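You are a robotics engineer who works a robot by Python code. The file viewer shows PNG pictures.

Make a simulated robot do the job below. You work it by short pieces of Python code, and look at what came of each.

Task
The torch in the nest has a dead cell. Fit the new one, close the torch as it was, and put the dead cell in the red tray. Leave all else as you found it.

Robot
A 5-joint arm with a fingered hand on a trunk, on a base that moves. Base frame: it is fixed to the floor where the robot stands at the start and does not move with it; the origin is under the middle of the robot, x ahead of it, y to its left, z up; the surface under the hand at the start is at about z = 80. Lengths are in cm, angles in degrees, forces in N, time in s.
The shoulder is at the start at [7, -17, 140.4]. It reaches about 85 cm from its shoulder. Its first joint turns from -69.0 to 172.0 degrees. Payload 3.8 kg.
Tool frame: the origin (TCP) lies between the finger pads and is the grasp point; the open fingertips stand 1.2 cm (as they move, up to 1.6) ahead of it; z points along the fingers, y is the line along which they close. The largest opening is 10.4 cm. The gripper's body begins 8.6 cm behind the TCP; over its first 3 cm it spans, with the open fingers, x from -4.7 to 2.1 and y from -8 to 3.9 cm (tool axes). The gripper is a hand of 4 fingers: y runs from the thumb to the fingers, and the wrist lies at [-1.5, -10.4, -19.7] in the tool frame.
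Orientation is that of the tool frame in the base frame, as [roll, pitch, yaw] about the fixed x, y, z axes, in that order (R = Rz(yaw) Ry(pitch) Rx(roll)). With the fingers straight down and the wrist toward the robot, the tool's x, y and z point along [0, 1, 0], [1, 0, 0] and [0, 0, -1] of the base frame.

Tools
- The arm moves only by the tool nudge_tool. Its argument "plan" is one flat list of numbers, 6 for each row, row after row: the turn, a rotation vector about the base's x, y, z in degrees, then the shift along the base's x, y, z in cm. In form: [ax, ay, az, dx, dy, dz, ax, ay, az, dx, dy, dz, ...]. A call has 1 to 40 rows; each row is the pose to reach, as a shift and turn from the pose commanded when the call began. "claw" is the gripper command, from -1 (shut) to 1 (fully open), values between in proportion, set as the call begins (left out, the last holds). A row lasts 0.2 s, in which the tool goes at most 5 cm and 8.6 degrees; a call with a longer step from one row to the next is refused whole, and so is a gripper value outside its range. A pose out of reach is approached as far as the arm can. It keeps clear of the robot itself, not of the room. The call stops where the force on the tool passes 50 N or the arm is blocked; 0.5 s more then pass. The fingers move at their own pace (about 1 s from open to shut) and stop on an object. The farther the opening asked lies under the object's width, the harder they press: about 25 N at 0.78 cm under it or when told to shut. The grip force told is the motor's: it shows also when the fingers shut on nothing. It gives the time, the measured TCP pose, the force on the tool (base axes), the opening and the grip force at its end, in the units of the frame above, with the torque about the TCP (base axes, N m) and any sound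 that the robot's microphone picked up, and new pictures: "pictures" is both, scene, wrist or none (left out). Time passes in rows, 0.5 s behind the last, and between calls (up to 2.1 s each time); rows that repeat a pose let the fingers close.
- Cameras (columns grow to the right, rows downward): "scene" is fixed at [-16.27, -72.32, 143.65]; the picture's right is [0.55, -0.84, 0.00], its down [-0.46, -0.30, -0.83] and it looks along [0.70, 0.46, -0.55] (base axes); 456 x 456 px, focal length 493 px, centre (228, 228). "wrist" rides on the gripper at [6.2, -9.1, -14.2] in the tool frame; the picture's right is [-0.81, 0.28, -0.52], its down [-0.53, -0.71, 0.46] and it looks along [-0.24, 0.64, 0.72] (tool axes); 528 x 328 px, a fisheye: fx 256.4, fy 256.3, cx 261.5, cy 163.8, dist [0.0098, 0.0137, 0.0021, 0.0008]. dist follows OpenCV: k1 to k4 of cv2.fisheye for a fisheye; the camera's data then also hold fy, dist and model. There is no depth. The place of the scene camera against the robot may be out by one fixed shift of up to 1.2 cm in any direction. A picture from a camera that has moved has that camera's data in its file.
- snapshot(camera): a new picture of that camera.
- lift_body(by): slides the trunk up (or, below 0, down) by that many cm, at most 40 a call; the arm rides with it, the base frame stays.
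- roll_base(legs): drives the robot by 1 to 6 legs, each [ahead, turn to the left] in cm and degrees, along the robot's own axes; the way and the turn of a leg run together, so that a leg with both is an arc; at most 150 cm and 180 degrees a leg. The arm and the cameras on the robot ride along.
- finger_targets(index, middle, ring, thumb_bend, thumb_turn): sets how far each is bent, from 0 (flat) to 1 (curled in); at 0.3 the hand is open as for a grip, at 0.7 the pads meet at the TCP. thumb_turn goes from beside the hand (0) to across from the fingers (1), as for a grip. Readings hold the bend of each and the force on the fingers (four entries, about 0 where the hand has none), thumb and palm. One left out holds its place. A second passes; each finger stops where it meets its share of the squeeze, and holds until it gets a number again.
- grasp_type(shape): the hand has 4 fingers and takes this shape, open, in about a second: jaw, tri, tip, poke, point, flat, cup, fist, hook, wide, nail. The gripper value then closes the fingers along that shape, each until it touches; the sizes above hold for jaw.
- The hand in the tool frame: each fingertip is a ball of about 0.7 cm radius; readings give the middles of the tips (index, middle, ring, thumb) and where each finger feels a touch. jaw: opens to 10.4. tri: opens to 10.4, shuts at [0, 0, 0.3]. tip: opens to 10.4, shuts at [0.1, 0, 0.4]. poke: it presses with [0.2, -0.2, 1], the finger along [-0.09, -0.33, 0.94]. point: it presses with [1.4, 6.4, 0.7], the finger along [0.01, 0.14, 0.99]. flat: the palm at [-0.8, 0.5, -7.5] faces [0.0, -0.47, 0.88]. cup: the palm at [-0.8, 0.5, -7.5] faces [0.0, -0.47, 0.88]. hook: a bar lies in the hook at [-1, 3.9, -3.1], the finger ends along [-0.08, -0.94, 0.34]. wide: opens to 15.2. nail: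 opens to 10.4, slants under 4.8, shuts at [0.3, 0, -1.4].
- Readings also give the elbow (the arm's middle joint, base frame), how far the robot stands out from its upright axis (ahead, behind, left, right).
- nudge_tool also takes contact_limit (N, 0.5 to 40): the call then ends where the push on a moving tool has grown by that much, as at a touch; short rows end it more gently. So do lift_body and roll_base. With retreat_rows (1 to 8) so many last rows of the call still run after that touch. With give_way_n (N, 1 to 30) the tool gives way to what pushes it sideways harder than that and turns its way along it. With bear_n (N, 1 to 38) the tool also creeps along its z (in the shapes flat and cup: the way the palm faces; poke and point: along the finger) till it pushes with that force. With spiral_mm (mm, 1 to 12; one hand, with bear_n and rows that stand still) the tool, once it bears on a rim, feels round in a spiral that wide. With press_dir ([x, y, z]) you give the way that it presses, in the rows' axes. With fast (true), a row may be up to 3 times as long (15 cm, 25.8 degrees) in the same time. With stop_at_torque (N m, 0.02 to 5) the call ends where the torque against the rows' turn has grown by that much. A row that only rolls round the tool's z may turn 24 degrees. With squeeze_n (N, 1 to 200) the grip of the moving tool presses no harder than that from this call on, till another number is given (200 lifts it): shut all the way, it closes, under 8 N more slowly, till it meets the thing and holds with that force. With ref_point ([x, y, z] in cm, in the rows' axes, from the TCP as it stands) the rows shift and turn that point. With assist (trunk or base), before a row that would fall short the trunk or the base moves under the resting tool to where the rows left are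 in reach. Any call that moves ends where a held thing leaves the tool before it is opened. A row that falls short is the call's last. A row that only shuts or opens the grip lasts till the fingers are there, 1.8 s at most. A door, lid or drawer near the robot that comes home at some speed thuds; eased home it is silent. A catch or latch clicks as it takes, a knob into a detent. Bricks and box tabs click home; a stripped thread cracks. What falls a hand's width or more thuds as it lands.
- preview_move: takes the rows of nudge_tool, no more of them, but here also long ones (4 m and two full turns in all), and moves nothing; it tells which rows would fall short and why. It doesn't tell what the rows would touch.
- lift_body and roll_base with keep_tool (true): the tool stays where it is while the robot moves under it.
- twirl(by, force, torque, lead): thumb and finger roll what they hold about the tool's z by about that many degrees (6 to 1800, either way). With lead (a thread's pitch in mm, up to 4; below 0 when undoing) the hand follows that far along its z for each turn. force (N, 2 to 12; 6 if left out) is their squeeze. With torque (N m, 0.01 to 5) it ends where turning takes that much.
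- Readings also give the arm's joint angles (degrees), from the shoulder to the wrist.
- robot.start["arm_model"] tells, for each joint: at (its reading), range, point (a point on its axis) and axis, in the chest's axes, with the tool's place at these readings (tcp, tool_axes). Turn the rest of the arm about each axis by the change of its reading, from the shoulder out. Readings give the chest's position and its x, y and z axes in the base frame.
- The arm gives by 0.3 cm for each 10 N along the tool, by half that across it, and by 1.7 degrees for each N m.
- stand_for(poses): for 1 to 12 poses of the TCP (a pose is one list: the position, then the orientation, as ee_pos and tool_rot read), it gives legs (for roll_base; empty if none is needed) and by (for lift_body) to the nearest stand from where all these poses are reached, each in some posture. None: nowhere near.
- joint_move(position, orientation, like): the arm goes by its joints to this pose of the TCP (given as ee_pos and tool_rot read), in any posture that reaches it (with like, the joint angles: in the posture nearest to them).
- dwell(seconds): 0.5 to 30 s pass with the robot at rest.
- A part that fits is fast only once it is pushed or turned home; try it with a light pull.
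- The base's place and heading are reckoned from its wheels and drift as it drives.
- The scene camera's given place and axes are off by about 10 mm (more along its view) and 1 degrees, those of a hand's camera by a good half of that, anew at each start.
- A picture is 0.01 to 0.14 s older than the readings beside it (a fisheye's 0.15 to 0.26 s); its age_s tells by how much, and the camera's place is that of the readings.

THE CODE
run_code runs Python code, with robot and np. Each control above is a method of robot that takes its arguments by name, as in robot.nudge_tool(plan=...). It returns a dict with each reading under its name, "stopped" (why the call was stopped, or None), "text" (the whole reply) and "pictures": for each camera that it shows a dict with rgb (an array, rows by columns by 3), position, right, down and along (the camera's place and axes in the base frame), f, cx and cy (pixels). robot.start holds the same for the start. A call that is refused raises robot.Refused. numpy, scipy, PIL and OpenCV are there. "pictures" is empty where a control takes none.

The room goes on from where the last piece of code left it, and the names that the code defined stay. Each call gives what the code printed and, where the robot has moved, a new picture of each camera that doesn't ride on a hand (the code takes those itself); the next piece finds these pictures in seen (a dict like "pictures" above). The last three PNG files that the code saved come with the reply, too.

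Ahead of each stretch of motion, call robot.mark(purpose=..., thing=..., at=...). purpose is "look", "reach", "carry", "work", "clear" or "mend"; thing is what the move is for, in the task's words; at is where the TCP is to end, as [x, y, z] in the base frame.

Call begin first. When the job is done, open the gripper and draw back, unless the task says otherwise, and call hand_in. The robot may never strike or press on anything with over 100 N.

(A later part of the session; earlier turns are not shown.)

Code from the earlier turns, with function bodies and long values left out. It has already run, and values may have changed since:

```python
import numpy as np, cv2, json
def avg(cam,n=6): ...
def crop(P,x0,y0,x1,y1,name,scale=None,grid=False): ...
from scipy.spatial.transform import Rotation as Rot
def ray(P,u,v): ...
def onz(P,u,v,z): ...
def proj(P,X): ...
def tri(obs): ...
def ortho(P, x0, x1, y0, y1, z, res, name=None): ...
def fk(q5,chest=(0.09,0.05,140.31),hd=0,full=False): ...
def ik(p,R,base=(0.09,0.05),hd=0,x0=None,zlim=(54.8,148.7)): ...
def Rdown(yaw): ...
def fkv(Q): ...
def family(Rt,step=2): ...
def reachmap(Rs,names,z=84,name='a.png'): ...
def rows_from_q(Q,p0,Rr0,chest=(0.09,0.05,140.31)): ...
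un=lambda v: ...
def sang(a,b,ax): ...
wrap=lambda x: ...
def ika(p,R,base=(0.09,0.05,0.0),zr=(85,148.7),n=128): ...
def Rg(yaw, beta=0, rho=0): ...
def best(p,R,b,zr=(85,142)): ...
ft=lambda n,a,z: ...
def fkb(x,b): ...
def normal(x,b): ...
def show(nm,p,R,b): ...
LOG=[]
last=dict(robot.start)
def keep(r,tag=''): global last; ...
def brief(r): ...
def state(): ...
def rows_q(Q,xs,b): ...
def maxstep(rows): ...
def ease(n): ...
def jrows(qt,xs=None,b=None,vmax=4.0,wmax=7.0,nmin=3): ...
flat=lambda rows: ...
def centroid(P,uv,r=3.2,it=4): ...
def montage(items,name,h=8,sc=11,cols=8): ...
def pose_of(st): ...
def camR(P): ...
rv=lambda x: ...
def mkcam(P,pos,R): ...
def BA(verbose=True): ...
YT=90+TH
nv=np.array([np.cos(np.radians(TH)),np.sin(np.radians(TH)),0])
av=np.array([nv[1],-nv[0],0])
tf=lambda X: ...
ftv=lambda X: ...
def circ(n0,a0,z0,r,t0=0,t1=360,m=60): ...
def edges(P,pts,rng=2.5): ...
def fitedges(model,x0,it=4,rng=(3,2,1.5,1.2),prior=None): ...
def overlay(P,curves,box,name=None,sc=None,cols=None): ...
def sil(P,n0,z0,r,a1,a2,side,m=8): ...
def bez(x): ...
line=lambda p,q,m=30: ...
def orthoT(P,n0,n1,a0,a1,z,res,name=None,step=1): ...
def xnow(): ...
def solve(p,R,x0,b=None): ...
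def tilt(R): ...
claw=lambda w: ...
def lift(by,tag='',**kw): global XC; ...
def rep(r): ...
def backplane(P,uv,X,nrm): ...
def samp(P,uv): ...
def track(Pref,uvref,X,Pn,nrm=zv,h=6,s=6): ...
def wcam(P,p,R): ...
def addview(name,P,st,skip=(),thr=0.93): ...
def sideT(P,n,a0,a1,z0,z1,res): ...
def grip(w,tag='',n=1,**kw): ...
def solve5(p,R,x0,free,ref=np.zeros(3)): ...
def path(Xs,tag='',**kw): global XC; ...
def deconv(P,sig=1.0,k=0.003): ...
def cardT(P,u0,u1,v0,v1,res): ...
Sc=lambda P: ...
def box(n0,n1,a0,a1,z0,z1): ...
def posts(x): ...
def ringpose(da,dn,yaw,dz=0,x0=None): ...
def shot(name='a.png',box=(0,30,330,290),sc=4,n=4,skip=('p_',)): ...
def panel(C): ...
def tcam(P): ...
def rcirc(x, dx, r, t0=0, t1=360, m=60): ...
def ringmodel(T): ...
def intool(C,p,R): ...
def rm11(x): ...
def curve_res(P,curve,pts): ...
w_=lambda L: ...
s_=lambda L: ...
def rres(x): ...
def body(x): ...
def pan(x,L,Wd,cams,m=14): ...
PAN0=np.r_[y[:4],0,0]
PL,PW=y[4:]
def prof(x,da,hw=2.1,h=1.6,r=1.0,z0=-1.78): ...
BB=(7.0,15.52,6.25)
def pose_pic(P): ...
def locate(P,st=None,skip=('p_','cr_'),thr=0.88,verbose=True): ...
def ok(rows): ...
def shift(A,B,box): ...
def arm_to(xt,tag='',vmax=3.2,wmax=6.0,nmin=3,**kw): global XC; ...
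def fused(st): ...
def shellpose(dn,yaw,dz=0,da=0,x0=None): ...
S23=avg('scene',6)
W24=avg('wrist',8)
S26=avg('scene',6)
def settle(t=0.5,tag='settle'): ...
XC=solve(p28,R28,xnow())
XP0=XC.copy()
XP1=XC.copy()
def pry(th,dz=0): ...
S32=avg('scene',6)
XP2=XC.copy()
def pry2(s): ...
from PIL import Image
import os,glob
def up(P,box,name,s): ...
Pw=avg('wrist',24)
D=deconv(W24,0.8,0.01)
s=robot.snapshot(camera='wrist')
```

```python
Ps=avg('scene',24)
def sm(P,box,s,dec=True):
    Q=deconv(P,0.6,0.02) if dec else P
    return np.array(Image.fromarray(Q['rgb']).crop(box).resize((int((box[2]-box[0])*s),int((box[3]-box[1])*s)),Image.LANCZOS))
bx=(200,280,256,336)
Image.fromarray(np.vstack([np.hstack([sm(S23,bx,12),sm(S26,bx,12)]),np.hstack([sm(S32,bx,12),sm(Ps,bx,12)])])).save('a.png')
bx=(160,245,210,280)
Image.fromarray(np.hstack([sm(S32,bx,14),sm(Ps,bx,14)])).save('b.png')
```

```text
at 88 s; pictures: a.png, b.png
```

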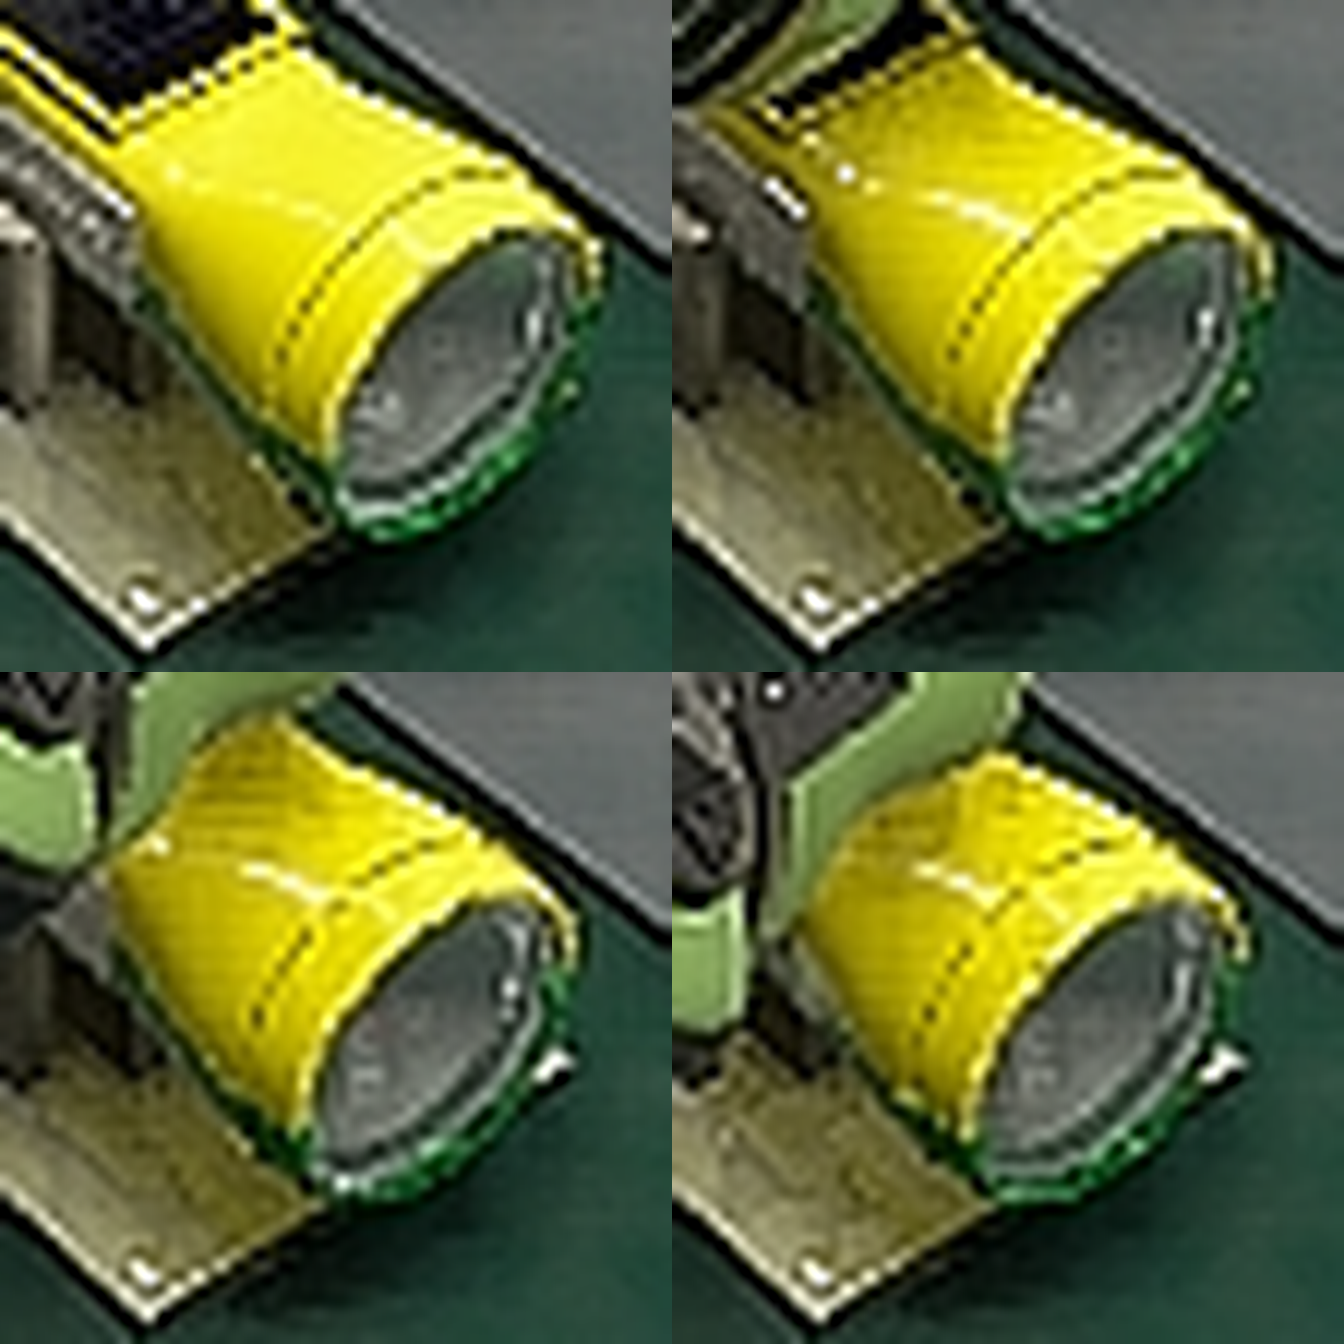

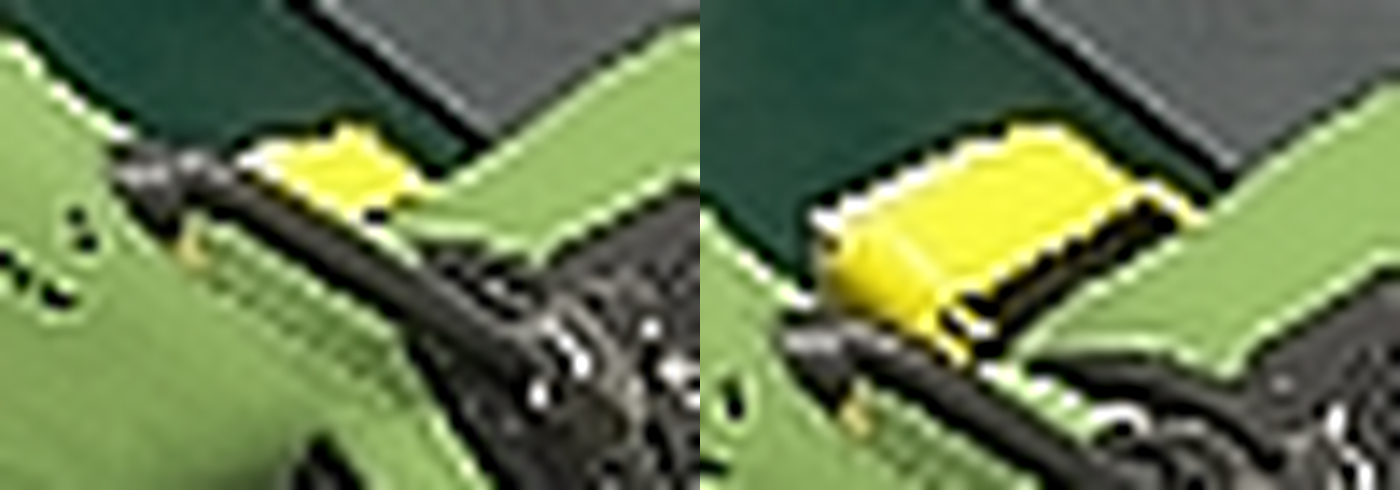

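```python
for i,(tag,r) in enumerate(LOG):
    if 'touch' in r and max(r['finger forces'])>1:
        T=np.array(r['fingertips']); ff=r['finger forces']
        s=''
        for k,(t,f) in enumerate(zip(r['touch'],[ff[0],ff[1],ff[2],ff[4]])):
            if t is not None: s+=' %s[%4.1fN tip %s off %s]'%('IMRT'[k],f,T[k].tolist(),np.round(np.array(t)-T[k],2).tolist())
        print(i,tag,'w',r['grip_width'],'gf',r['grip_force'],r.get('bend'),s)
print(robot.start.keys())
for be in(-35,-27,-20,20,27):
    for rho in(0,-6):
        show('b%d r%d'%(be,rho),ft(45.6,18.5,85.0),Rg(YT,be,rho),BB)
```

```text
6 close bezel w 5.17 gf 19.9 [0.5, 0.95, 0.96, 0.5, 1.0]  I[15.3N tip [0.17, 3.25, 0.37] off [-0.13, -0.43, 0.1]] T[15.4N tip [0.04, -3.46, 0.36] off [-0.03, 0.47, 0.05]]
7 pull w 4.82 gf 20.2 [0.51, 1.0, 1.0, 0.52, 1.0]  I[18.2N tip [0.16, 3.14, 0.4] off [-0.09, -0.35, 0.12]] T[18.7N tip [0.04, -3.46, 0.36] off [-0.05, 0.48, 0.03]]
8 lean w 4.76 gf 20.0 [0.51, 1.0, 1.0, 0.52, 1.0]  I[17.7N tip [0.16, 3.14, 0.4] off [-0.11, -0.47, 0.09]] T[20.3N tip [0.04, -3.46, 0.36] off [0.05, 0.46, 0.04]]
9 lean2 w 4.73 gf 20.1 [0.53, 1.0, 1.0, 0.53, 0.99]  I[15.2N tip [0.18, 2.89, 0.46] off [-0.07, -0.38, 0.07]] T[22.1N tip [0.06, -3.74, 0.28] off [0.06, 0.48, 0.08]]
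10 pull2 w 4.73 gf 19.8 [0.53, 1.0, 1.0, 0.53, 0.99]  I[15.6N tip [0.18, 2.89, 0.46] off [0.07, -0.4, 0.05]] T[22.0N tip [0.18, -3.72, 0.32] off [0.06, 0.52, 0.08]]
11 pull3 w 4.74 gf 20.3 [0.55, 1.0, 1.0, 0.5, 0.99]  I[13.2N tip [0.07, 2.61, 0.47] off [-0.02, -0.42, 0.02]] T[21.9N tip [0.27, -3.94, 0.24] off [0.02, 0.46, 0.1]]
12 draw off w 4.64 gf 19.8 [0.51, 1.0, 1.0, 0.55, 1.0]  I[18.4N tip [0.1, 3.11, 0.38] off [-0.03, -0.4, 0.14]] T[18.6N tip [0.02, -3.52, 0.28] off [-0.06, 0.53, 0.1]]
13 over cradle w 4.17 gf 20.2 [0.53, 1.0, 1.0, 0.55, 1.0]  I[19.1N tip [-0.06, 2.89, 0.44] off [0.03, -0.39, 0.08]] T[16.1N tip [0.0, -3.22, 0.33] off [-0.06, 0.45, 0.27]]
14 down w 4.17 gf 20.5 [0.53, 1.0, 1.0, 0.55, 1.0]  I[19.2N tip [-0.06, 2.89, 0.44] off [0.1, -0.36, 0.0]] T[16.1N tip [0.0, -3.22, 0.33] off [-0.07, 0.42, 0.23]]
15 align w 4.17 gf 19.8 [0.53, 1.0, 1.0, 0.55, 1.0]  I[18.7N tip [-0.06, 2.89, 0.44] off [0.05, -0.45, 0.1]] T[17.3N tip [0.0, -3.22, 0.33] off [0.02, 0.41, 0.32]]
16 seat w 4.17 gf 20.1 [0.53, 1.0, 1.0, 0.55, 1.0]  I[18.9N tip [-0.06, 2.89, 0.44] off [0.04, -0.43, 0.15]] T[16.3N tip [0.0, -3.22, 0.33] off [-0.01, 0.4, 0.23]]
17 seat w 4.14 gf 19.9 [0.53, 1.0, 1.0, 0.55, 1.0]  I[19.0N tip [-0.06, 2.89, 0.44] off [0.13, -0.44, 0.06]] T[16.2N tip [0.0, -3.22, 0.33] off [-0.07, 0.38, 0.21]]
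24 close shell w 3.39 gf 7.4 [0.57, 0.57, 1.0, 0.56, 1.0]  I[ 4.2N tip [0.83, 2.42, 0.35] off [-0.01, -0.43, 0.14]] M[ 4.5N tip [-0.74, 2.4, 0.36] off [-0.04, -0.52, 0.02]] T[ 7.8N tip [0.03, -2.66, 0.27] off [-0.04, 0.5, 0.11]]
25 try lift w 3.38 gf 8.8 [0.57, 0.57, 1.0, 0.56, 1.0]  I[ 4.0N tip [0.83, 2.42, 0.35] off [-0.08, -0.48, 0.11]] M[ 3.9N tip [-0.74, 2.4, 0.36] off [-0.09, -0.57, 0.06]] T[ 7.9N tip [0.03, -2.66, 0.27] off [0.0, 0.48, 0.11]]
26 back down w 3.34 gf 7.7 [0.57, 0.57, 1.0, 0.56, 1.0]  I[ 4.3N tip [0.83, 2.42, 0.35] off [-0.06, -0.48, 0.2]] M[ 4.3N tip [-0.74, 2.4, 0.36] off [0.01, -0.43, 0.0]] T[ 8.2N tip [0.03, -2.66, 0.27] off [-0.04, 0.5, 0.21]]
27 lean shell w 3.03 gf 17.5 [0.59, 0.59, 1.0, 0.55, 1.0]  I[ 6.5N tip [0.78, 2.07, 0.32] off [0.01, -0.46, 0.08]] M[ 5.4N tip [-0.89, 2.12, 0.4] off [-0.04, -0.53, -0.02]] T[21.5N tip [0.0, -2.92, 0.41] off [0.0, 0.45, -0.04]]
28 try lift 2 w 3.04 gf 17.6 [0.59, 0.59, 1.0, 0.55, 1.0]  I[ 6.1N tip [0.78, 2.07, 0.32] off [0.03, -0.47, 0.09]] M[ 5.3N tip [-0.89, 2.12, 0.4] off [0.02, -0.52, -0.13]] T[20.1N tip [0.0, -2.92, 0.41] off [0.04, 0.54, 0.05]]
29 back down w 3.05 gf 18.7 [0.6, 0.6, 1.0, 0.55, 1.0]  I[ 6.4N tip [0.83, 2.0, 0.4] off [-0.04, -0.45, -0.04]] M[ 5.6N tip [-0.89, 2.12, 0.4] off [0.08, -0.59, -0.06]] T[22.3N tip [0.0, -2.92, 0.41] off [-0.01, 0.54, -0.04]]
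30 lean more w 2.82 gf 25.4 [0.64, 0.64, 1.0, 0.55, 1.0]  I[ 6.6N tip [0.97, 1.66, 0.3] off [-0.09, -0.53, 0.06]] M[ 5.8N tip [-0.87, 1.63, 0.27] off [-0.02, -0.54, 0.02]] T[32.7N tip [-0.01, -3.39, 0.28] off [0.08, 0.48, 0.05]]
31 try lift 3 w 2.73 gf 24.8 [0.64, 0.64, 1.0, 0.55, 1.0]  I[ 6.3N tip [0.97, 1.66, 0.3] off [-0.06, -0.57, -0.06]] M[ 5.7N tip [-0.87, 1.63, 0.27] off [-0.01, -0.54, 0.05]] T[30.4N tip [-0.01, -3.39, 0.28] off [-0.01, 0.46, 0.11]]
32 back down w 2.77 gf 24.6 [0.65, 0.65, 1.0, 0.55, 1.0]  I[ 6.8N tip [0.75, 1.51, 0.31] off [0.03, -0.48, 0.04]] M[ 6.2N tip [-0.89, 1.47, 0.13] off [0.04, -0.5, 0.05]] T[33.0N tip [-0.01, -3.39, 0.28] off [0.0, 0.43, 0.03]]
33 unlean w 3.3 gf 8.6 [0.6, 0.6, 1.0, 0.54, 1.0]  I[ 5.2N tip [0.9, 1.97, 0.42] off [-0.04, -0.52, 0.0]] M[ 6.0N tip [-0.75, 2.01, 0.27] off [-0.22, -0.41, -0.03]] T[ 9.7N tip [-0.06, -3.01, 0.35] off [0.06, 0.48, 0.03]]
40 close pry w 3.59 gf 15.1 [0.53, 0.54, 0.3, 0.66, 1.0]  I[ 6.3N tip [0.81, 2.77, 0.64] off [-0.04, -0.49, 0.07]] M[ 6.1N tip [-1.18, 2.62, 0.62] off [-0.05, -0.37, 0.05]] T[18.7N tip [0.03, -2.36, 0.58] off [-0.01, 0.63, 0.06]]
46 close pry w 3.61 gf 15.4 [0.52, 0.53, 0.3, 0.67, 1.0]  I[ 6.2N tip [0.94, 2.78, 0.69] off [-0.04, -0.51, -0.13]] M[ 6.7N tip [-1.21, 2.71, 0.72] off [0.02, -0.45, -0.11]] T[18.7N tip [0.22, -2.27, 0.59] off [-0.06, 0.39, -0.01]]
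47 sq w 3.61 gf 15.3 [0.51, 0.53, 0.3, 0.67, 1.0]  I[ 6.1N tip [0.94, 2.78, 0.69] off [-0.01, -0.52, -0.1]] M[ 6.6N tip [-1.21, 2.71, 0.72] off [0.06, -0.55, -0.11]] T[18.9N tip [0.13, -2.17, 0.58] off [-0.04, 0.39, 0.01]]
48 firm w 3.58 gf 16.7 [0.52, 0.53, 0.3, 0.67, 1.0]  I[ 6.7N tip [0.73, 2.78, 0.66] off [0.01, -0.51, -0.09]] M[ 7.1N tip [-1.21, 2.71, 0.72] off [0.0, -0.57, 0.03]] T[19.3N tip [0.02, -2.35, 0.6] off [0.15, 0.56, 0.03]]
49 load fingers w 3.57 gf 17.4 [0.49, 0.5, 0.3, 0.69, 1.0]  I[10.1N tip [0.72, 3.09, 0.65] off [-0.09, -0.43, -0.09]] M[10.1N tip [-1.3, 3.0, 0.81] off [0.12, -0.39, -0.03]] T[15.3N tip [0.09, -1.92, 0.61] off [0.0, 0.51, 0.03]]
50 pry w 3.57 gf 17.8 [0.49, 0.5, 0.3, 0.69, 1.0]  I[10.6N tip [0.66, 3.19, 0.67] off [0.03, -0.43, -0.1]] M[10.3N tip [-1.32, 3.11, 0.81] off [0.2, -0.46, -0.1]] T[14.8N tip [0.08, -1.84, 0.61] off [0.02, 0.5, -0.05]]
51 pry2 w 3.57 gf 18.3 [0.47, 0.48, 0.3, 0.71, 1.0]  I[12.0N tip [0.68, 3.34, 0.64] off [0.02, -0.36, -0.02]] M[12.2N tip [-1.29, 3.4, 0.79] off [0.03, -0.46, -0.01]] T[12.3N tip [-0.13, -1.56, 0.55] off [0.0, 0.48, 0.0]]
dict_keys(['stopped', 'text', 't', 'ee_pos', 'tool_rot', 'wrist_force', 'torque', 'grip_width', 'grip_force', 'shape', 'bend', 'finger forces', 'fingertips', 'joint angles', 'elbow', 'trunk travel left (down, up)', 'robot x, y, heading', 'stands out', 'chest position', 'chest axes', 'pictures', 'arm_model'])
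    b-35 r0 [-58.  89. 128. -79.  87. 125.] m8 N(n,a,z) [-0.13  0.63  0.77] M [19. -9.  6.]
    b-35 r-6 none
    b-27 r0 none
    b-27 r-6 none
    b-20 r0 none
    b-20 r-6 none
    b20 r0 [-49.  64.  85.   7.  93. 138.] m17 N(n,a,z) [-0.59  0.05  0.81] M [-5. 17. -9.]
    b20 r-6 [-43.  55.  78.  12.  83. 140.] m23 N(n,a,z) [-0.63 -0.01  0.78] M [ -8.  21. -14.]
    b27 r0 [-49.  64.  80.  17.  98. 137.] m17 N(n,a,z) [-0.56 -0.02  0.83] M [ -7.  14. -11.]
    b27 r-6 [-44.  57.  75.  21.  89. 139.] m22 N(n,a,z) [-0.58 -0.06  0.81] M [ -9.  16. -16.]
at 88 s; pictures: none, as the robot has not moved
```

```python
np.set_printoptions(precision=2,suppress=True,linewidth=200)
pc,Rc=fkb(XC,BB); pm,Rm=fused(last)
print('XC',XC,'now',xnow()); print('cmd',tf(pc),tilt(Rc),'meas',tf(pm),tilt(Rm))
print('deflection',tf(pm-pc),tf(Rot.from_matrix(Rm@Rc.T).as_rotvec(degrees=True)))
print('XP0',XP0,tf(fkb(XP0,BB)[0]),tilt(fkb(XP0,BB)[1])); print('XP1',XP1,tf(fkb(XP1,BB)[0]),tilt(fkb(XP1,BB)[1])); print('XP2',XP2,tf(fkb(XP2,BB)[0]),tilt(fkb(XP2,BB)[1]))
C,p,R=locate(Pw,last,skip=('p_',))
TJ=np.array([[0.6,2.45,0.4],[-1.1,2.45,0.45],[-2.75,2.5,0.05],[0,-2.6,0.3]])
for be,rho in[(22,1.5),(24,1.5),(22,0)]:
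    pt=ft(45.75,14.9,85.19); Rt=Rg(YT,be,rho); x=solve(pt,Rt,XC); print(be,rho,x,normal(x,BB)); print(np.array([tf(pt+Rt@t) for t in TJ]))
def jac(x):
    p,R=fkb(x,BB); J=[]
    for i in range(5):
        y=x.copy(); y[i]+=0.01; p2,R2=fkb(y,BB); J.append(np.r_[(p2-p)/100,Rot.from_matrix(R2@R.T).as_rotvec()]/np.radians(0.01))
    return np.array(J).T
tau=jac(XC).T@np.r_[last['mean force'],last['torque']]; print('tau',tau,'dq',xnow()[:5]-XC[:5])
```

```text
XC [-40.19  51.65  65.17  42.1   94.32 137.11] now [-39.6   51.6   65.1   41.8   93.9  137.34]
cmd [43.77 16.68 85.02] [-9.07 43.81 -1.5 ] meas [44.34 16.68 85.22] [-9.54 43.49 -1.77]
deflection [ 0.57 -0.    0.19] [-0.33  0.52  0.04]
XP0 [-43.92  57.67  75.49  25.75  93.13 137.11] [45.74 16.68 85.07] [-5.39 33.23 -2.06]
XP1 [-45.22  57.92  75.32  27.93  91.82 137.11] [44.6  16.69 85.07] [-4.76 33.33 -4.18]
XP2 [-41.71  54.    69.32  35.94  91.62 137.11] [44.57 16.69 84.95] [-8.22 38.45 -3.49]
locate 11 pts med 0.20 bad [('mc_nl', np.float64(0.9))] [44.46 16.55 85.17] [-9.63 43.32 -1.62] | reading [44.48 16.55 85.25] [-9.62 43.42 -1.89]
22 1.5 [-50.76  66.52  91.82   2.01  97.34 136.55] (array([-0.57,  0.17,  0.81]), array([-2.75, 15.32, -7.51]))
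[[48.2  14.19 84.98]
 [48.18 15.75 84.3 ]
 [48.22 17.43 84.05]
 [43.14 14.79 84.98]]
24 1.5 [-50.55  66.27  90.43   4.89  98.31 136.42] (array([-0.56,  0.15,  0.81]), array([-3.59, 14.72, -8.31]))
[[48.2  14.19 85.  ]
 [48.18 15.72 84.27]
 [48.22 17.39 83.96]
 [43.14 14.78 84.98]]
22 0 [-49.37  64.11  90.79   2.65  94.56 137.07] (array([-0.58,  0.16,  0.8 ]), array([-3.19, 16.65, -8.58]))
[[48.2  14.19 85.04]
 [48.2  15.75 84.36]
 [48.25 17.43 84.11]
 [43.15 14.79 84.91]]
tau [ 6.86  4.33  1.63 -0.04  0.09] dq [ 0.59 -0.05 -0.07 -0.3  -0.42]
at 88 s; pictures: none, as the robot has not moved
```

```python
robot.mark(purpose='mend',thing='upper shell',at=[float(v) for v in ft(45.75,14.9,85.2)])
r=keep(robot.grasp_type(shape='jaw'),'jaw'); rep(r)
XA=solve(ft(45.75,14.9,85.19),Rg(YT,22,1.5),XC)
r=arm_to(XA,'flatter bite',claw=claw(8.0),squeeze_n=20)
C34,p34,R34=shot('a.png',box=(100,90,400,300),sc=5); W34=C34
print(r['text'][:900])
```

```text
[jaw] t=89.2 stop=None cmd [43.77 16.68 85.02] [-9.07 43.81 -1.5 ] meas [43.67 16.66 85.08] [-9.28 43.67 -1.55] F(n,a,z) [-0.22  0.69  0.1 ] T [ 0.01  0.01 -0.02] w 9.87 gf 0.0 chest 137.3
     tips [[0.59, 5.52, 0.39], [-1.06, 5.59, 0.46], [-2.79, 5.92, -0.04], [-0.03, -5.8, 0.21]] ff [0.0, 0.0, 0.0, 0.1, 0.1, 0.0] {}
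[flatter bite] t=91.2 stop=None cmd [45.75 14.9  85.75] [ 1.48 22.    0.29] meas [45.62 15.02 85.83] [ 1.48 21.63  0.13] F(n,a,z) [-0.04 -0.51  0.4 ] T [ 0.03 -0.01  0.03] w 7.77 gf 0.0 chest 137.29
     tips [[0.63, 4.69, 0.38], [-1.13, 4.67, 0.37], [-2.69, 4.8, -0.02], [0.05, -4.79, 0.34]] ff [0.0, 0.0, 0.0, 0.0, 0.0, 0.0] {"joints allow a turn about the tool's z of": [10.0, 0.0]}
locate 12 pts med 0.27 bad [('m_fl', np.float64(2.0)), ('mc_nl', np.float64(0.8))] [45.71 14.85 85.82] [ 1.07 22.    0.12] | reading [45.67 14.74 85.9 ] [ 1.53 21.77  0.06]
t: 91.2
ee_pos: [39.92, -26.78, 85.84]
tool_rot: [-178.5, -21.6, 74.0]
wrist_force: [0.1, 0.5, 0.4]
torque: [0.03, 0.0, 0.03]
grip_width: 7.77
grip_force: 0.0
shape: jaw
bend: [0.4, 0.4, 0.39, 0.4, 0.99]
finger forces: [0.0, 0.0, 0.0, 0.0, 0.0, 0.0]
fingertips: [[0.63, 4.69, 0.38], [-1.13, 4.67, 0.37], [-2.69, 4.8, -0.02], [0.05, -4.79, 0.34]]
joint angles: [-50.9, 66.4, 0.0, 91.9, 0.0, 1.8, 96.9]
elbow: [10.3, -32.56, 126.38]
joints allow a turn about the tool's z of: [10.0, 0.0]
trunk travel left (down, up): [-82.5, 11.5]
robot x, y, heading: [7.28, 15.46, 6.0]
stands out: [34.4, 27.2, 30.9, 56.6]
chest position: [6.94, 15.51, 137.29]
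chest axes: [[0.994, 0.1096, -0.0001], [-0.1096, 0.994, 0.0003], [0.0001, -0.0003, 1.0]]
at 91 s; pictures: scene, a.png
```

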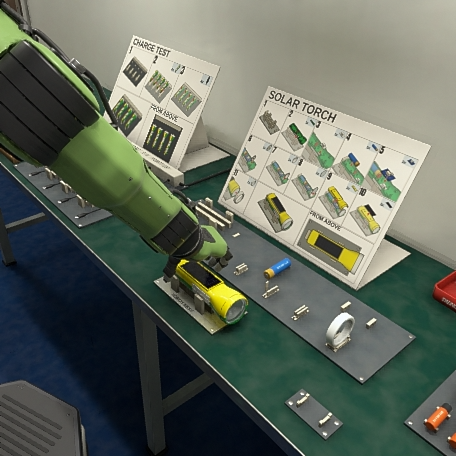

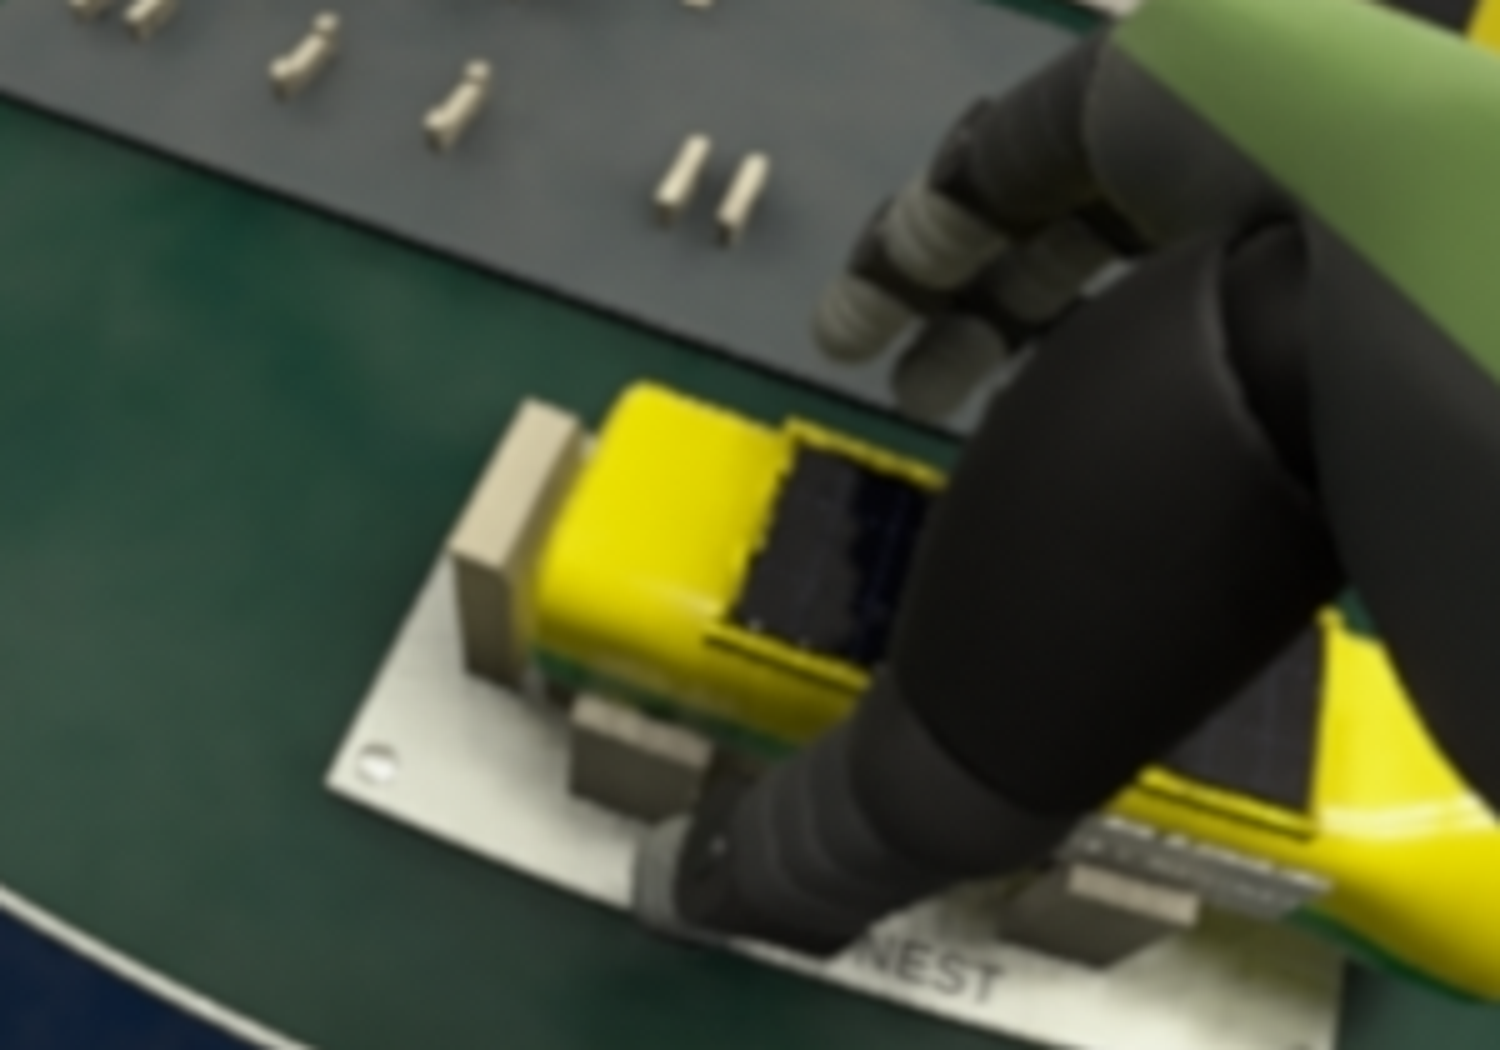

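```python
W34=avg('wrist',16); C34,p34,R34=locate(W34,last,skip=('p_',))
D34=deconv(C34,0.8,0.01)
def lin(p,q,m=20): return np.array([ft(*x) for x in np.linspace(p,q,m)])
x34=np.array([45.68,18.2,86.42,0,0,0]); B=body(x34)
curves=[c for _,c in pan(x34,PL,PW,[C34])]+[lin((43.58,11.6,84.64),(43.58,26,84.64)),lin((43.58,11.6,84.64),(43.58,11.6,85.24),2)]
curves+=[lin((43.0,12.3,83.9),(43.0,14.3,83.9),2),lin((43.5,12.3,83.9),(43.5,14.3,83.9),2),lin((43.0,19.9,83.9),(43.0,21.95,83.9),2),lin((43.5,19.9,83.9),(43.5,21.95,83.9),2)]
overlay(D34,curves,(180,150,400,300),'a.png',sc=7);
```

```text
locate 12 pts med 0.27 bad [('m_fl', np.float64(2.0)), ('mc_nl', np.float64(0.8))] [45.71 14.85 85.82] [ 1.07 22.    0.12] | reading [45.67 14.74 85.9 ] [ 1.53 21.77  0.06]
at 91 s; pictures: a.png
```

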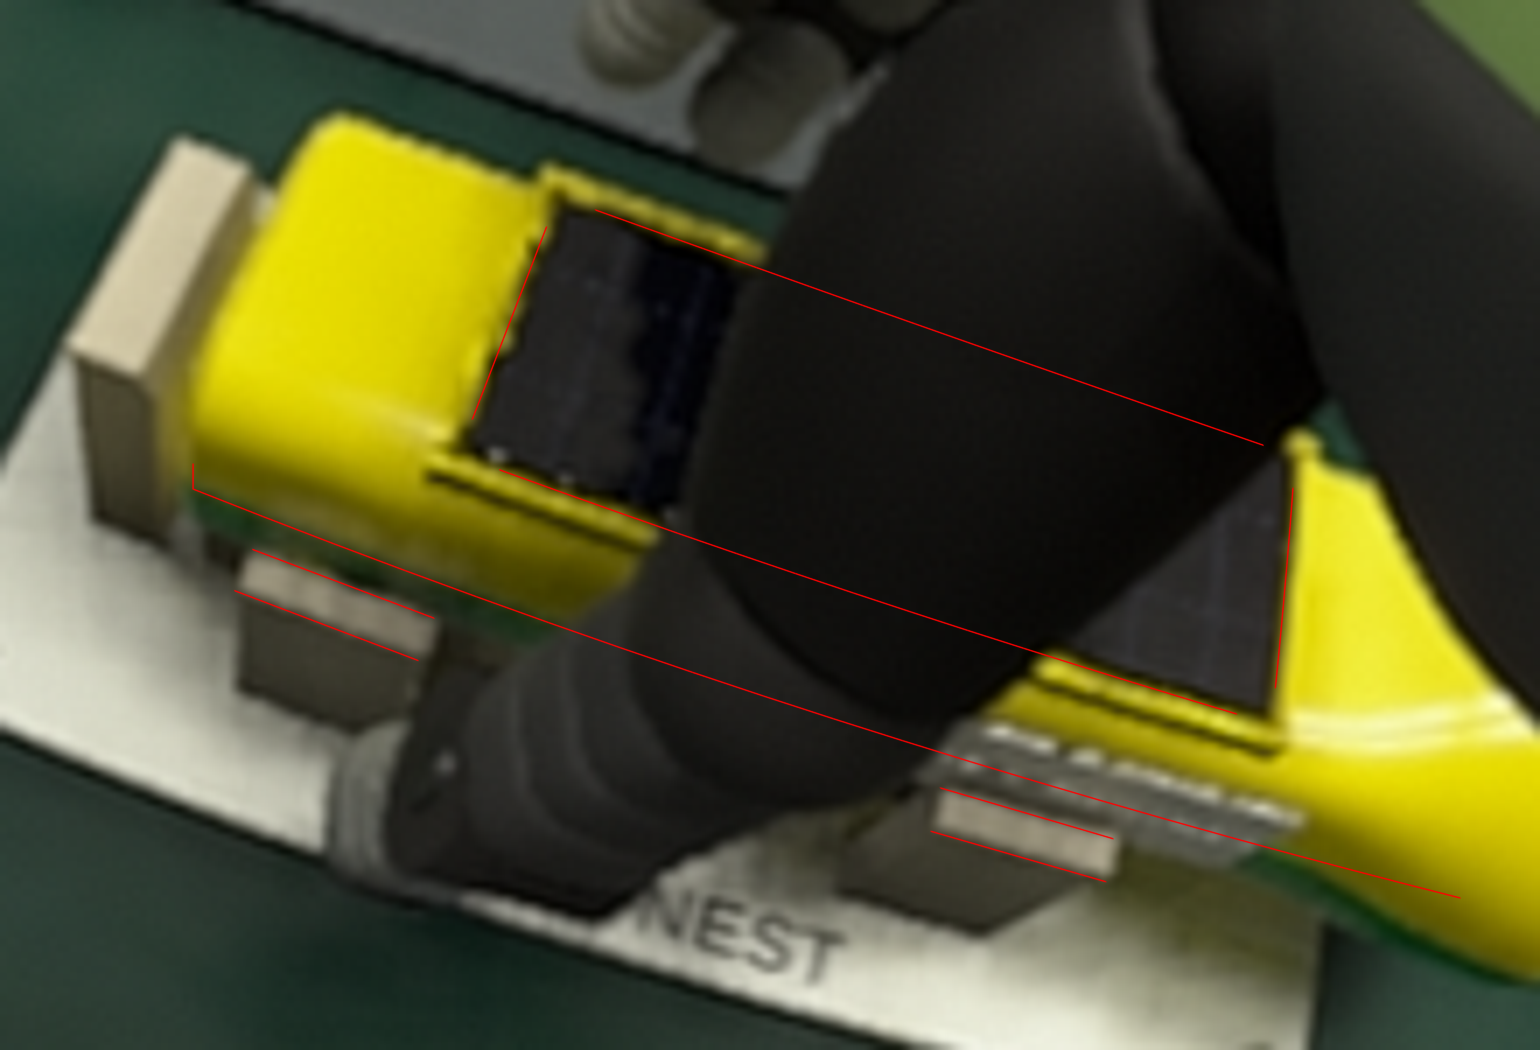

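```python
def touches(r=None,pR=None):
    r=r or last; p,R=pR or fused(r); T=np.array(r['fingertips']); ff=r['finger forces']
    for k,f in enumerate([ff[0],ff[1],ff[2],ff[4]]):
        t=r.get('touch',[None]*4)[k]
        print('   ','IMRT'[k],'%5.1f N'%f,'tip',tf(p+R@T[k]),'off',None if t is None else tf(R@(np.array(t)-T[k])))
r=lift(-0.65,'to bite')
r=grip(None,'close bite',n=1,squeeze_n=20)
C35,p35,R35=shot('a.png',box=(130,110,400,300),sc=5,n=8); touches(pR=(p35,R35))
```

```text
[to bite] t=92.0 stop=None cmd [45.75 14.9  85.1 ] [ 1.48 22.    0.29] meas [45.74 14.88 85.23] [ 1.6  21.77  0.03] F(n,a,z) [-0.07 -0.6   0.1 ] T [-0.02  0.05  0.  ] w 7.77 gf 0.0 chest 136.56
     tips [[0.63, 4.69, 0.38], [-1.13, 4.67, 0.37], [-2.69, 4.8, -0.02], [0.05, -4.79, 0.34]] ff [0.1, 0.0, 0.1, 0.0, 0.0, 0.1] {}
[close bite] t=94.3 stop=None cmd [45.75 14.9  85.1 ] [ 1.48 22.    0.29] meas [45.76 14.84 85.26] [ 1.55 21.87 -0.11] F(n,a,z) [1.68 0.05 0.6 ] T [0.03 0.04 0.04] w 3.36 gf 19.7 chest 136.57
     tips [[0.6, 2.31, 0.39], [-1.16, 2.38, 0.39], [-2.74, 2.3, 0.02], [0.01, -2.66, 0.31]] ff [10.9, 5.4, 3.5, 0.1, 17.6, 0.0] {'mean force': [0.36, -0.07, 0.26], 'touch': [[0.48, 1.92, 0.5], [-1.11, 1.9, 0.31], [-2.67, 1.78, 0.02], [0.0, -2.19, 0.35]], "joints allow a turn about the tool's z of": [10.0, 0.0]}
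locate 12 pts med 0.29 bad [('m_fl', np.float64(2.4))] [45.81 14.82 85.19] [ 1.53 21.75  0.15] | reading [45.72 14.72 85.26] [ 1.55 21.89 -0.13]
    I  10.9 N tip [48.11 14.11 84.98] off [-0.39  0.07 -0.14]
    M   5.4 N tip [48.17 15.74 84.33] off [-0.48 -0.02  0.11]
    R   3.5 N tip [48.09 17.35 84.09] off [-0.52 -0.06  0.04]
    T  17.6 N tip [43.14 14.7  84.97] off [ 0.47 -0.01 -0.05]
at 94 s; pictures: scene, a.png
```

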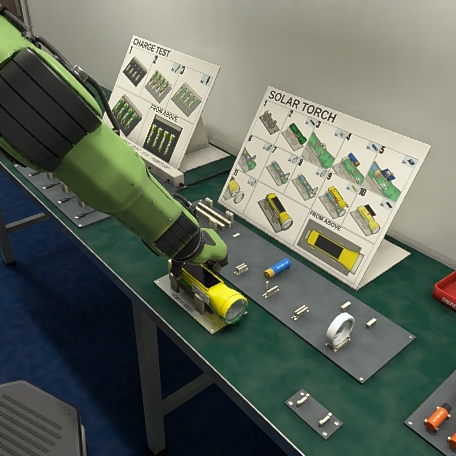

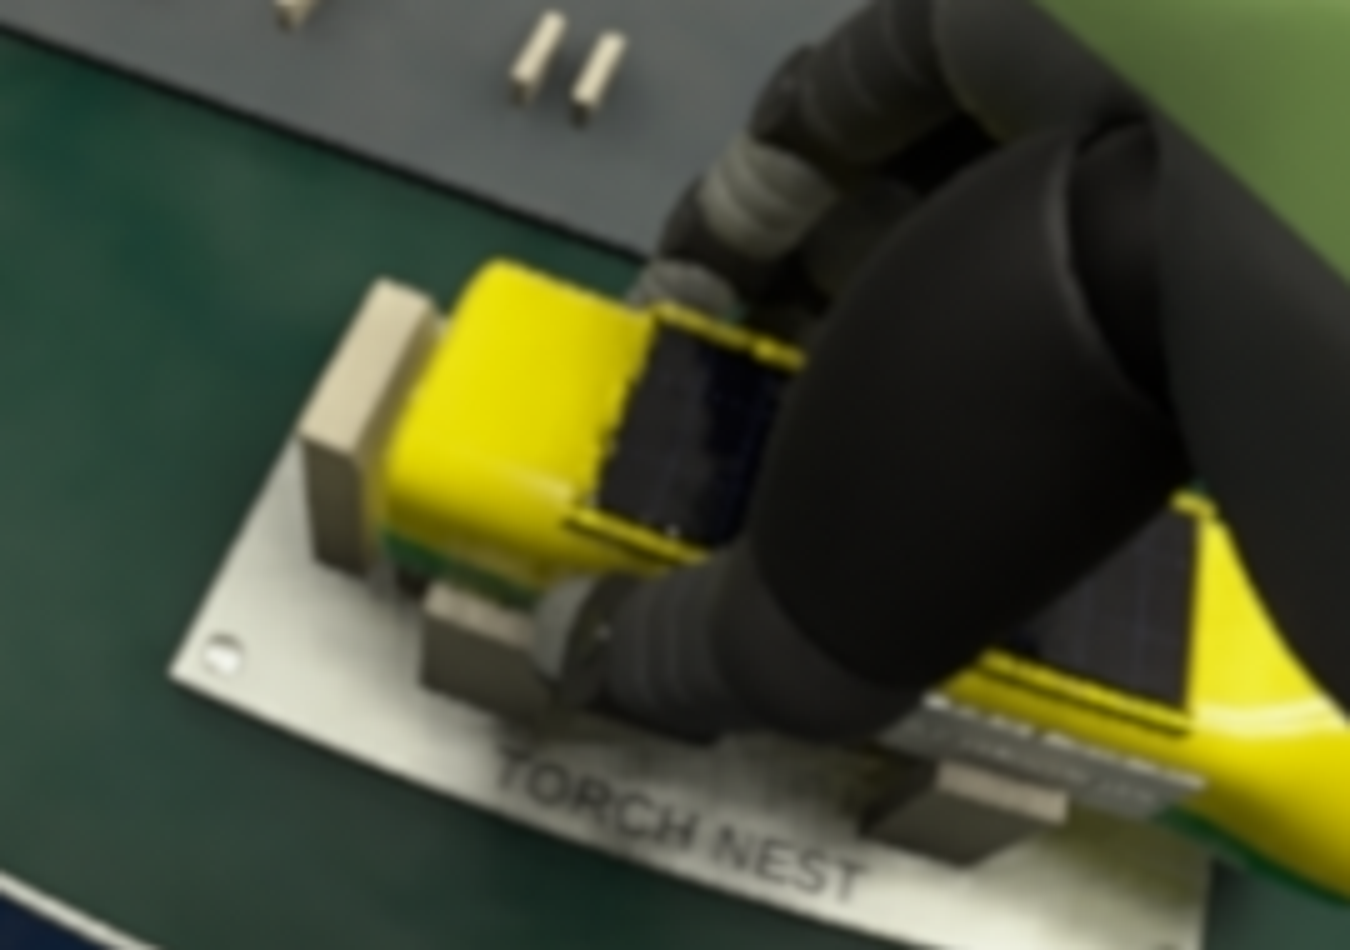

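```python
robot.mark(purpose='work',thing='upper shell',at=[float(v) for v in ft(44.9,14.9,85.2)])
XQ0=XC.copy(); pQ,RQ=fkb(XQ0,BB); refQ=np.array([-0.5,1.9,0.4]); cQ=pQ+RQ@refQ
sg=np.sign((rv(nv*1.0)@RQ@[1,0,0]-RQ@[1,0,0])[2]); print('sign of pitch',sg)
def lever(dn,dz,dp,x0=None):
    x,fr=solve5(cQ+ftv([dn,0,dz]),rv(nv*dp*sg)@RQ,XQ0 if x0 is None else x0,av,refQ); return x,fr
x1,fr=lever(-1.6,-0.5,2); print(x1,fr,tf(fkb(x1,BB)[0]),tilt(fkb(x1,BB)[1]))
Xs=[lever(-1.6*s,-0.5*min(1,s*1.3),2*s)[0] for s in (0.15,0.35,0.6,0.85,1,1,1,1)]
print(ok(rows_q(Xs,XC,BB)))
r=path(Xs,'bed')
C36,p36,R36=shot('a.png',box=(130,110,400,300),sc=5,n=8); touches(pR=(p36,R36)); print(tf(r.get('mean force',r['wrist_force'])))
```

```text
sign of pitch 1.0
[-52.22  65.93  91.07   4.79  98.29 136.46] -1.5645213383660128 [44.17 14.92 84.66] [ 3.03 23.99  0.59]
(True, 'every row is in reach')
[bed] t=96.0 stop=None cmd [44.17 14.92 84.66] [ 3.03 23.99  0.59] meas [45.4  14.85 85.16] [ 1.33 24.01  0.01] F(n,a,z) [14.24  7.13 31.3 ] T [ 0.03  0.81 -0.1 ] w 3.47 gf 19.9 chest 136.59
     tips [[0.63, 2.58, 0.27], [-1.06, 2.63, 0.37], [-2.84, 2.75, 0.02], [-0.01, -2.4, 0.26]] ff [36.0, 9.2, 3.7, 0.1, 16.1, 0.0] {'mean force': [11.29, -11.26, 29.72], 'touch': [[0.33, 2.4, 0.88], [-1.04, 2.19, 0.47], [-2.71, 2.22, 0.0], [-0.01, -1.88, 0.29]], "joints allow a turn about the tool's z of": [10.0, 0.0]}
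locate 12 pts med 0.15 bad [('m_fl', np.float64(2.3)), ('mc_nl', np.float64(0.7))] [45.42 14.78 85.13] [ 1.31 23.86  0.21] | reading [45.37 14.74 85.1 ] [ 1.31 23.92 -0.02]
    I  36.0 N tip [48.   14.09 85.08] off [-0.2   0.03 -0.67]
    M   9.2 N tip [48.03 15.59 84.3 ] off [-0.44 -0.06 -0.07]
    R   3.7 N tip [48.15 17.36 83.9 ] off [-0.53 -0.11  0.08]
    T  16.1 N tip [43.02 14.68 84.94] off [ 0.52 -0.01 -0.04]
[13.9   7.81 29.72]
at 96 s; pictures: scene, a.png
```

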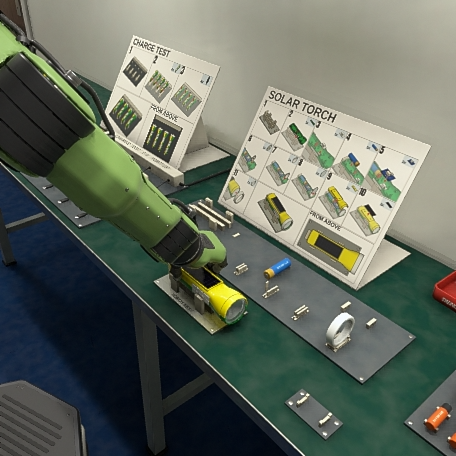

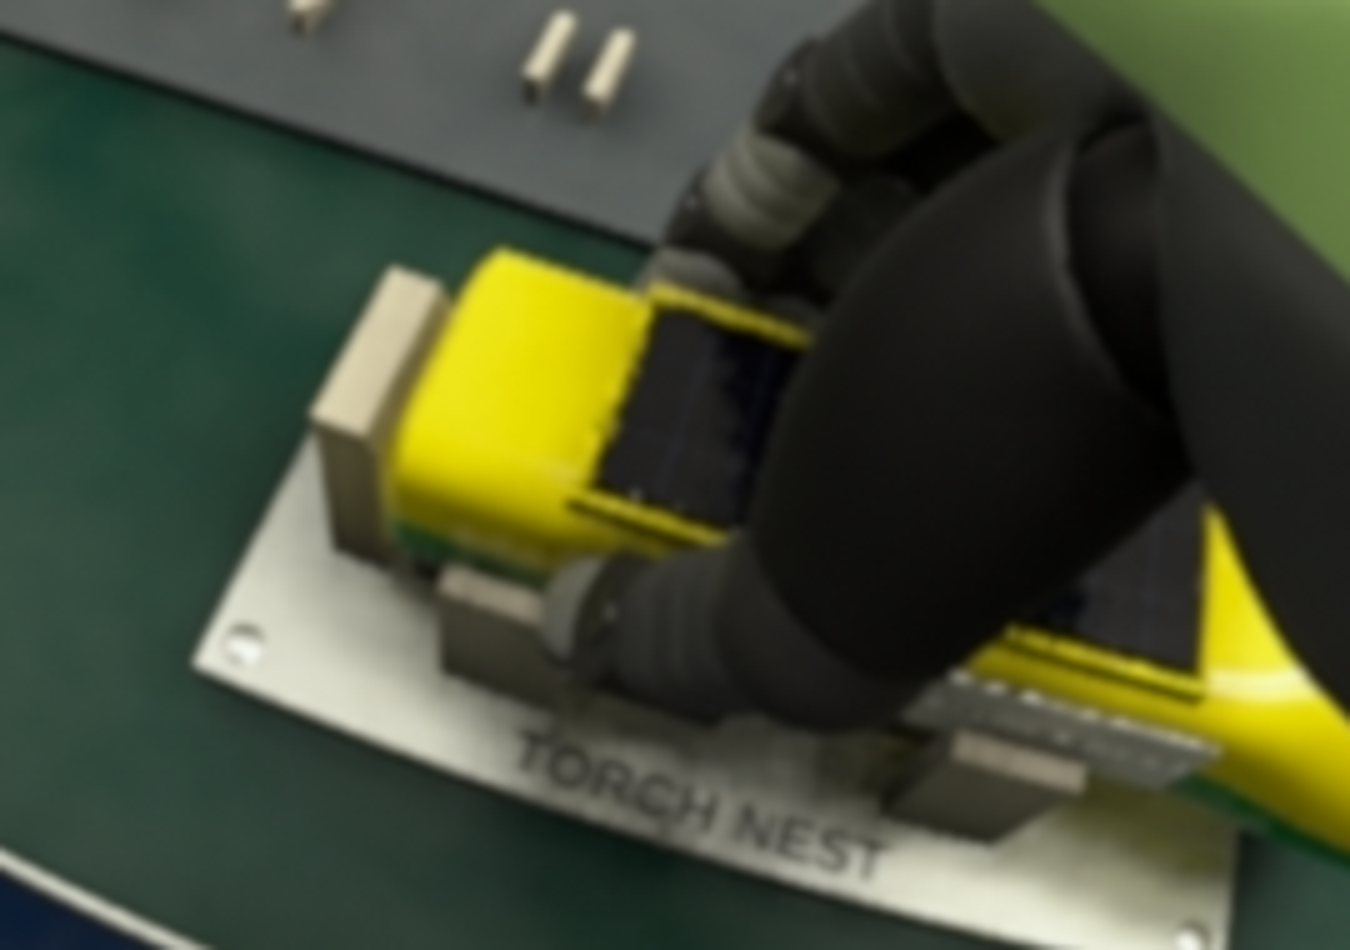

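```python
robot.mark(purpose='mend',thing='upper shell',at=[float(v) for v in ft(45.75,16.25,85.2)])
DAT=[]
def adddat():
    DAT.append((XC.copy(),xnow(),np.r_[last.get('mean force',last['wrist_force']),last['torque']],np.array(last['chest axes']),np.array(last['chest position'])))
    x,xn,w=DAT[-1][:3]; print('tau',jac(x).T@w,'dq',xn-x,'chest',last['chest position'],last['chest axes'][2])
adddat()
XU=solve5(pQ+[0,0,0.12],RQ,XQ0,av)[0]
r=arm_to(XU,'unload'); adddat(); touches()
XA2,fr=solve5(pQ+ftv([0,1.4,0.05]),RQ,XQ0,av); print(XA2,fr,tilt(fkb(XA2,BB)[1]),solve(pQ+ftv([0,1.4,0.0]),RQ,XQ0))
```

```text
tau [11.83  9.41  0.02  0.64  0.44] dq [ 1.72 -0.33 -0.87  0.51 -0.89  0.13] chest [6.91, 15.62, 136.59] [-0.0007, 0.0009, 1.0]
[unload] t=97.0 stop=None cmd [45.75 14.9  85.22] [ 1.84 22.    0.36] meas [45.7  14.94 85.19] [ 1.8  22.06  0.11] F(n,a,z) [ 0.19 -0.05 -0.9 ] T [0.03 0.04 0.03] w 3.33 gf 20.3 chest 136.46
     tips [[0.55, 2.4, 0.42], [-1.12, 2.5, 0.38], [-2.8, 2.54, -0.01], [0.01, -2.44, 0.39]] ff [12.2, 6.1, 1.5, 0.1, 18.8, 0.1] {'touch': [[0.53, 2.18, 0.54], [-1.09, 1.96, 0.37], [-2.72, 2.03, -0.02], [-0.04, -2.04, 0.28]], "joints allow a turn about the tool's z of": [10.0, 0.0]}
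tau [-0.04 -0.1  -0.06 -0.02 -0.03] dq [-0.   -0.01 -0.14  0.32 -0.21 -0.  ] chest [6.88, 15.45, 136.46] [0.0003, -0.0004, 1.0]
    I  12.2 N tip [48.09 14.26 84.93] off [-0.22 -0.03 -0.11]
    M   6.1 N tip [48.18 15.82 84.34] off [-0.54 -0.02  0.04]
    R   1.5 N tip [48.22 17.53 84.07] off [-0.51 -0.07  0.06]
    T  18.8 N tip [43.25 14.79 84.91] off [0.4  0.09 0.07]
[-51.62  67.97  89.51   4.56  99.01 136.46] -0.9393242707201811 [ 2.41 22.    0.47] [-50.76  66.53  88.96   4.87  97.34 136.71]
at 97 s; pictures: scene
```

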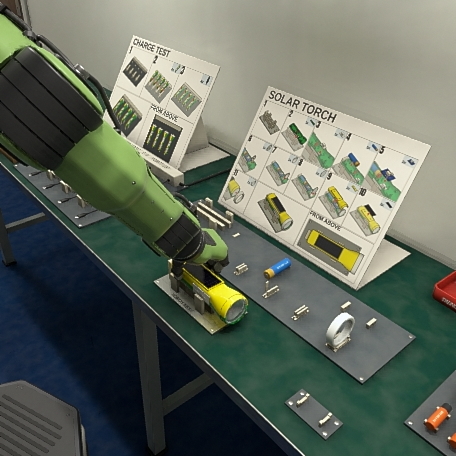

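```python
XA2,fr=solve5(pQ+ftv([0.0,1.4,0.03]),RQ,XQ0,av)
Xs=[XC,XC]+[XC+(XA2-XC)*s for s in (0.25,0.7,1.0)]
r=path(Xs,'shift bite',claw=claw(5.0))
C37,p37,R37=shot('a.png',box=(130,110,400,300),sc=5,n=8); touches(pR=(p37,R37))
```

```text
[shift bite] t=99.2 stop=None cmd [45.75 16.3  85.13] [ 2.35 22.    0.46] meas [45.77 16.34 85.27] [ 2.22 21.65  0.13] F(n,a,z) [ 0.99 -0.9  -0.3 ] T [-0.01 -0.02  0.04] w 4.92 gf 0.1 chest 136.73
     tips [[0.61, 3.24, 0.41], [-1.18, 3.29, 0.44], [-2.85, 3.2, 0.0], [0.02, -3.39, 0.39]] ff [0.2, 0.0, 0.1, 0.1, 0.1, 0.1] {"joints allow a turn about the tool's z of": [10.0, 0.0]}
locate 12 pts med 0.25 bad [('m_fl', np.float64(2.0)), ('mc_nl', np.float64(0.7)), ('r_pcb', np.float64(1.1))] [45.72 15.98 85.24] [ 1.99 21.9   0.24] | reading [45.68 16.3  85.37] [ 2.23 21.69  0.02]
    I   0.2 N tip [48.95 15.25 84.98] off None
    M   0.0 N tip [48.98 16.9  84.28] off None
    R   0.1 N tip [48.89 18.62 84.07] off None
    T   0.1 N tip [42.32 15.82 85.01] off None
at 99 s; pictures: scene, a.png
```

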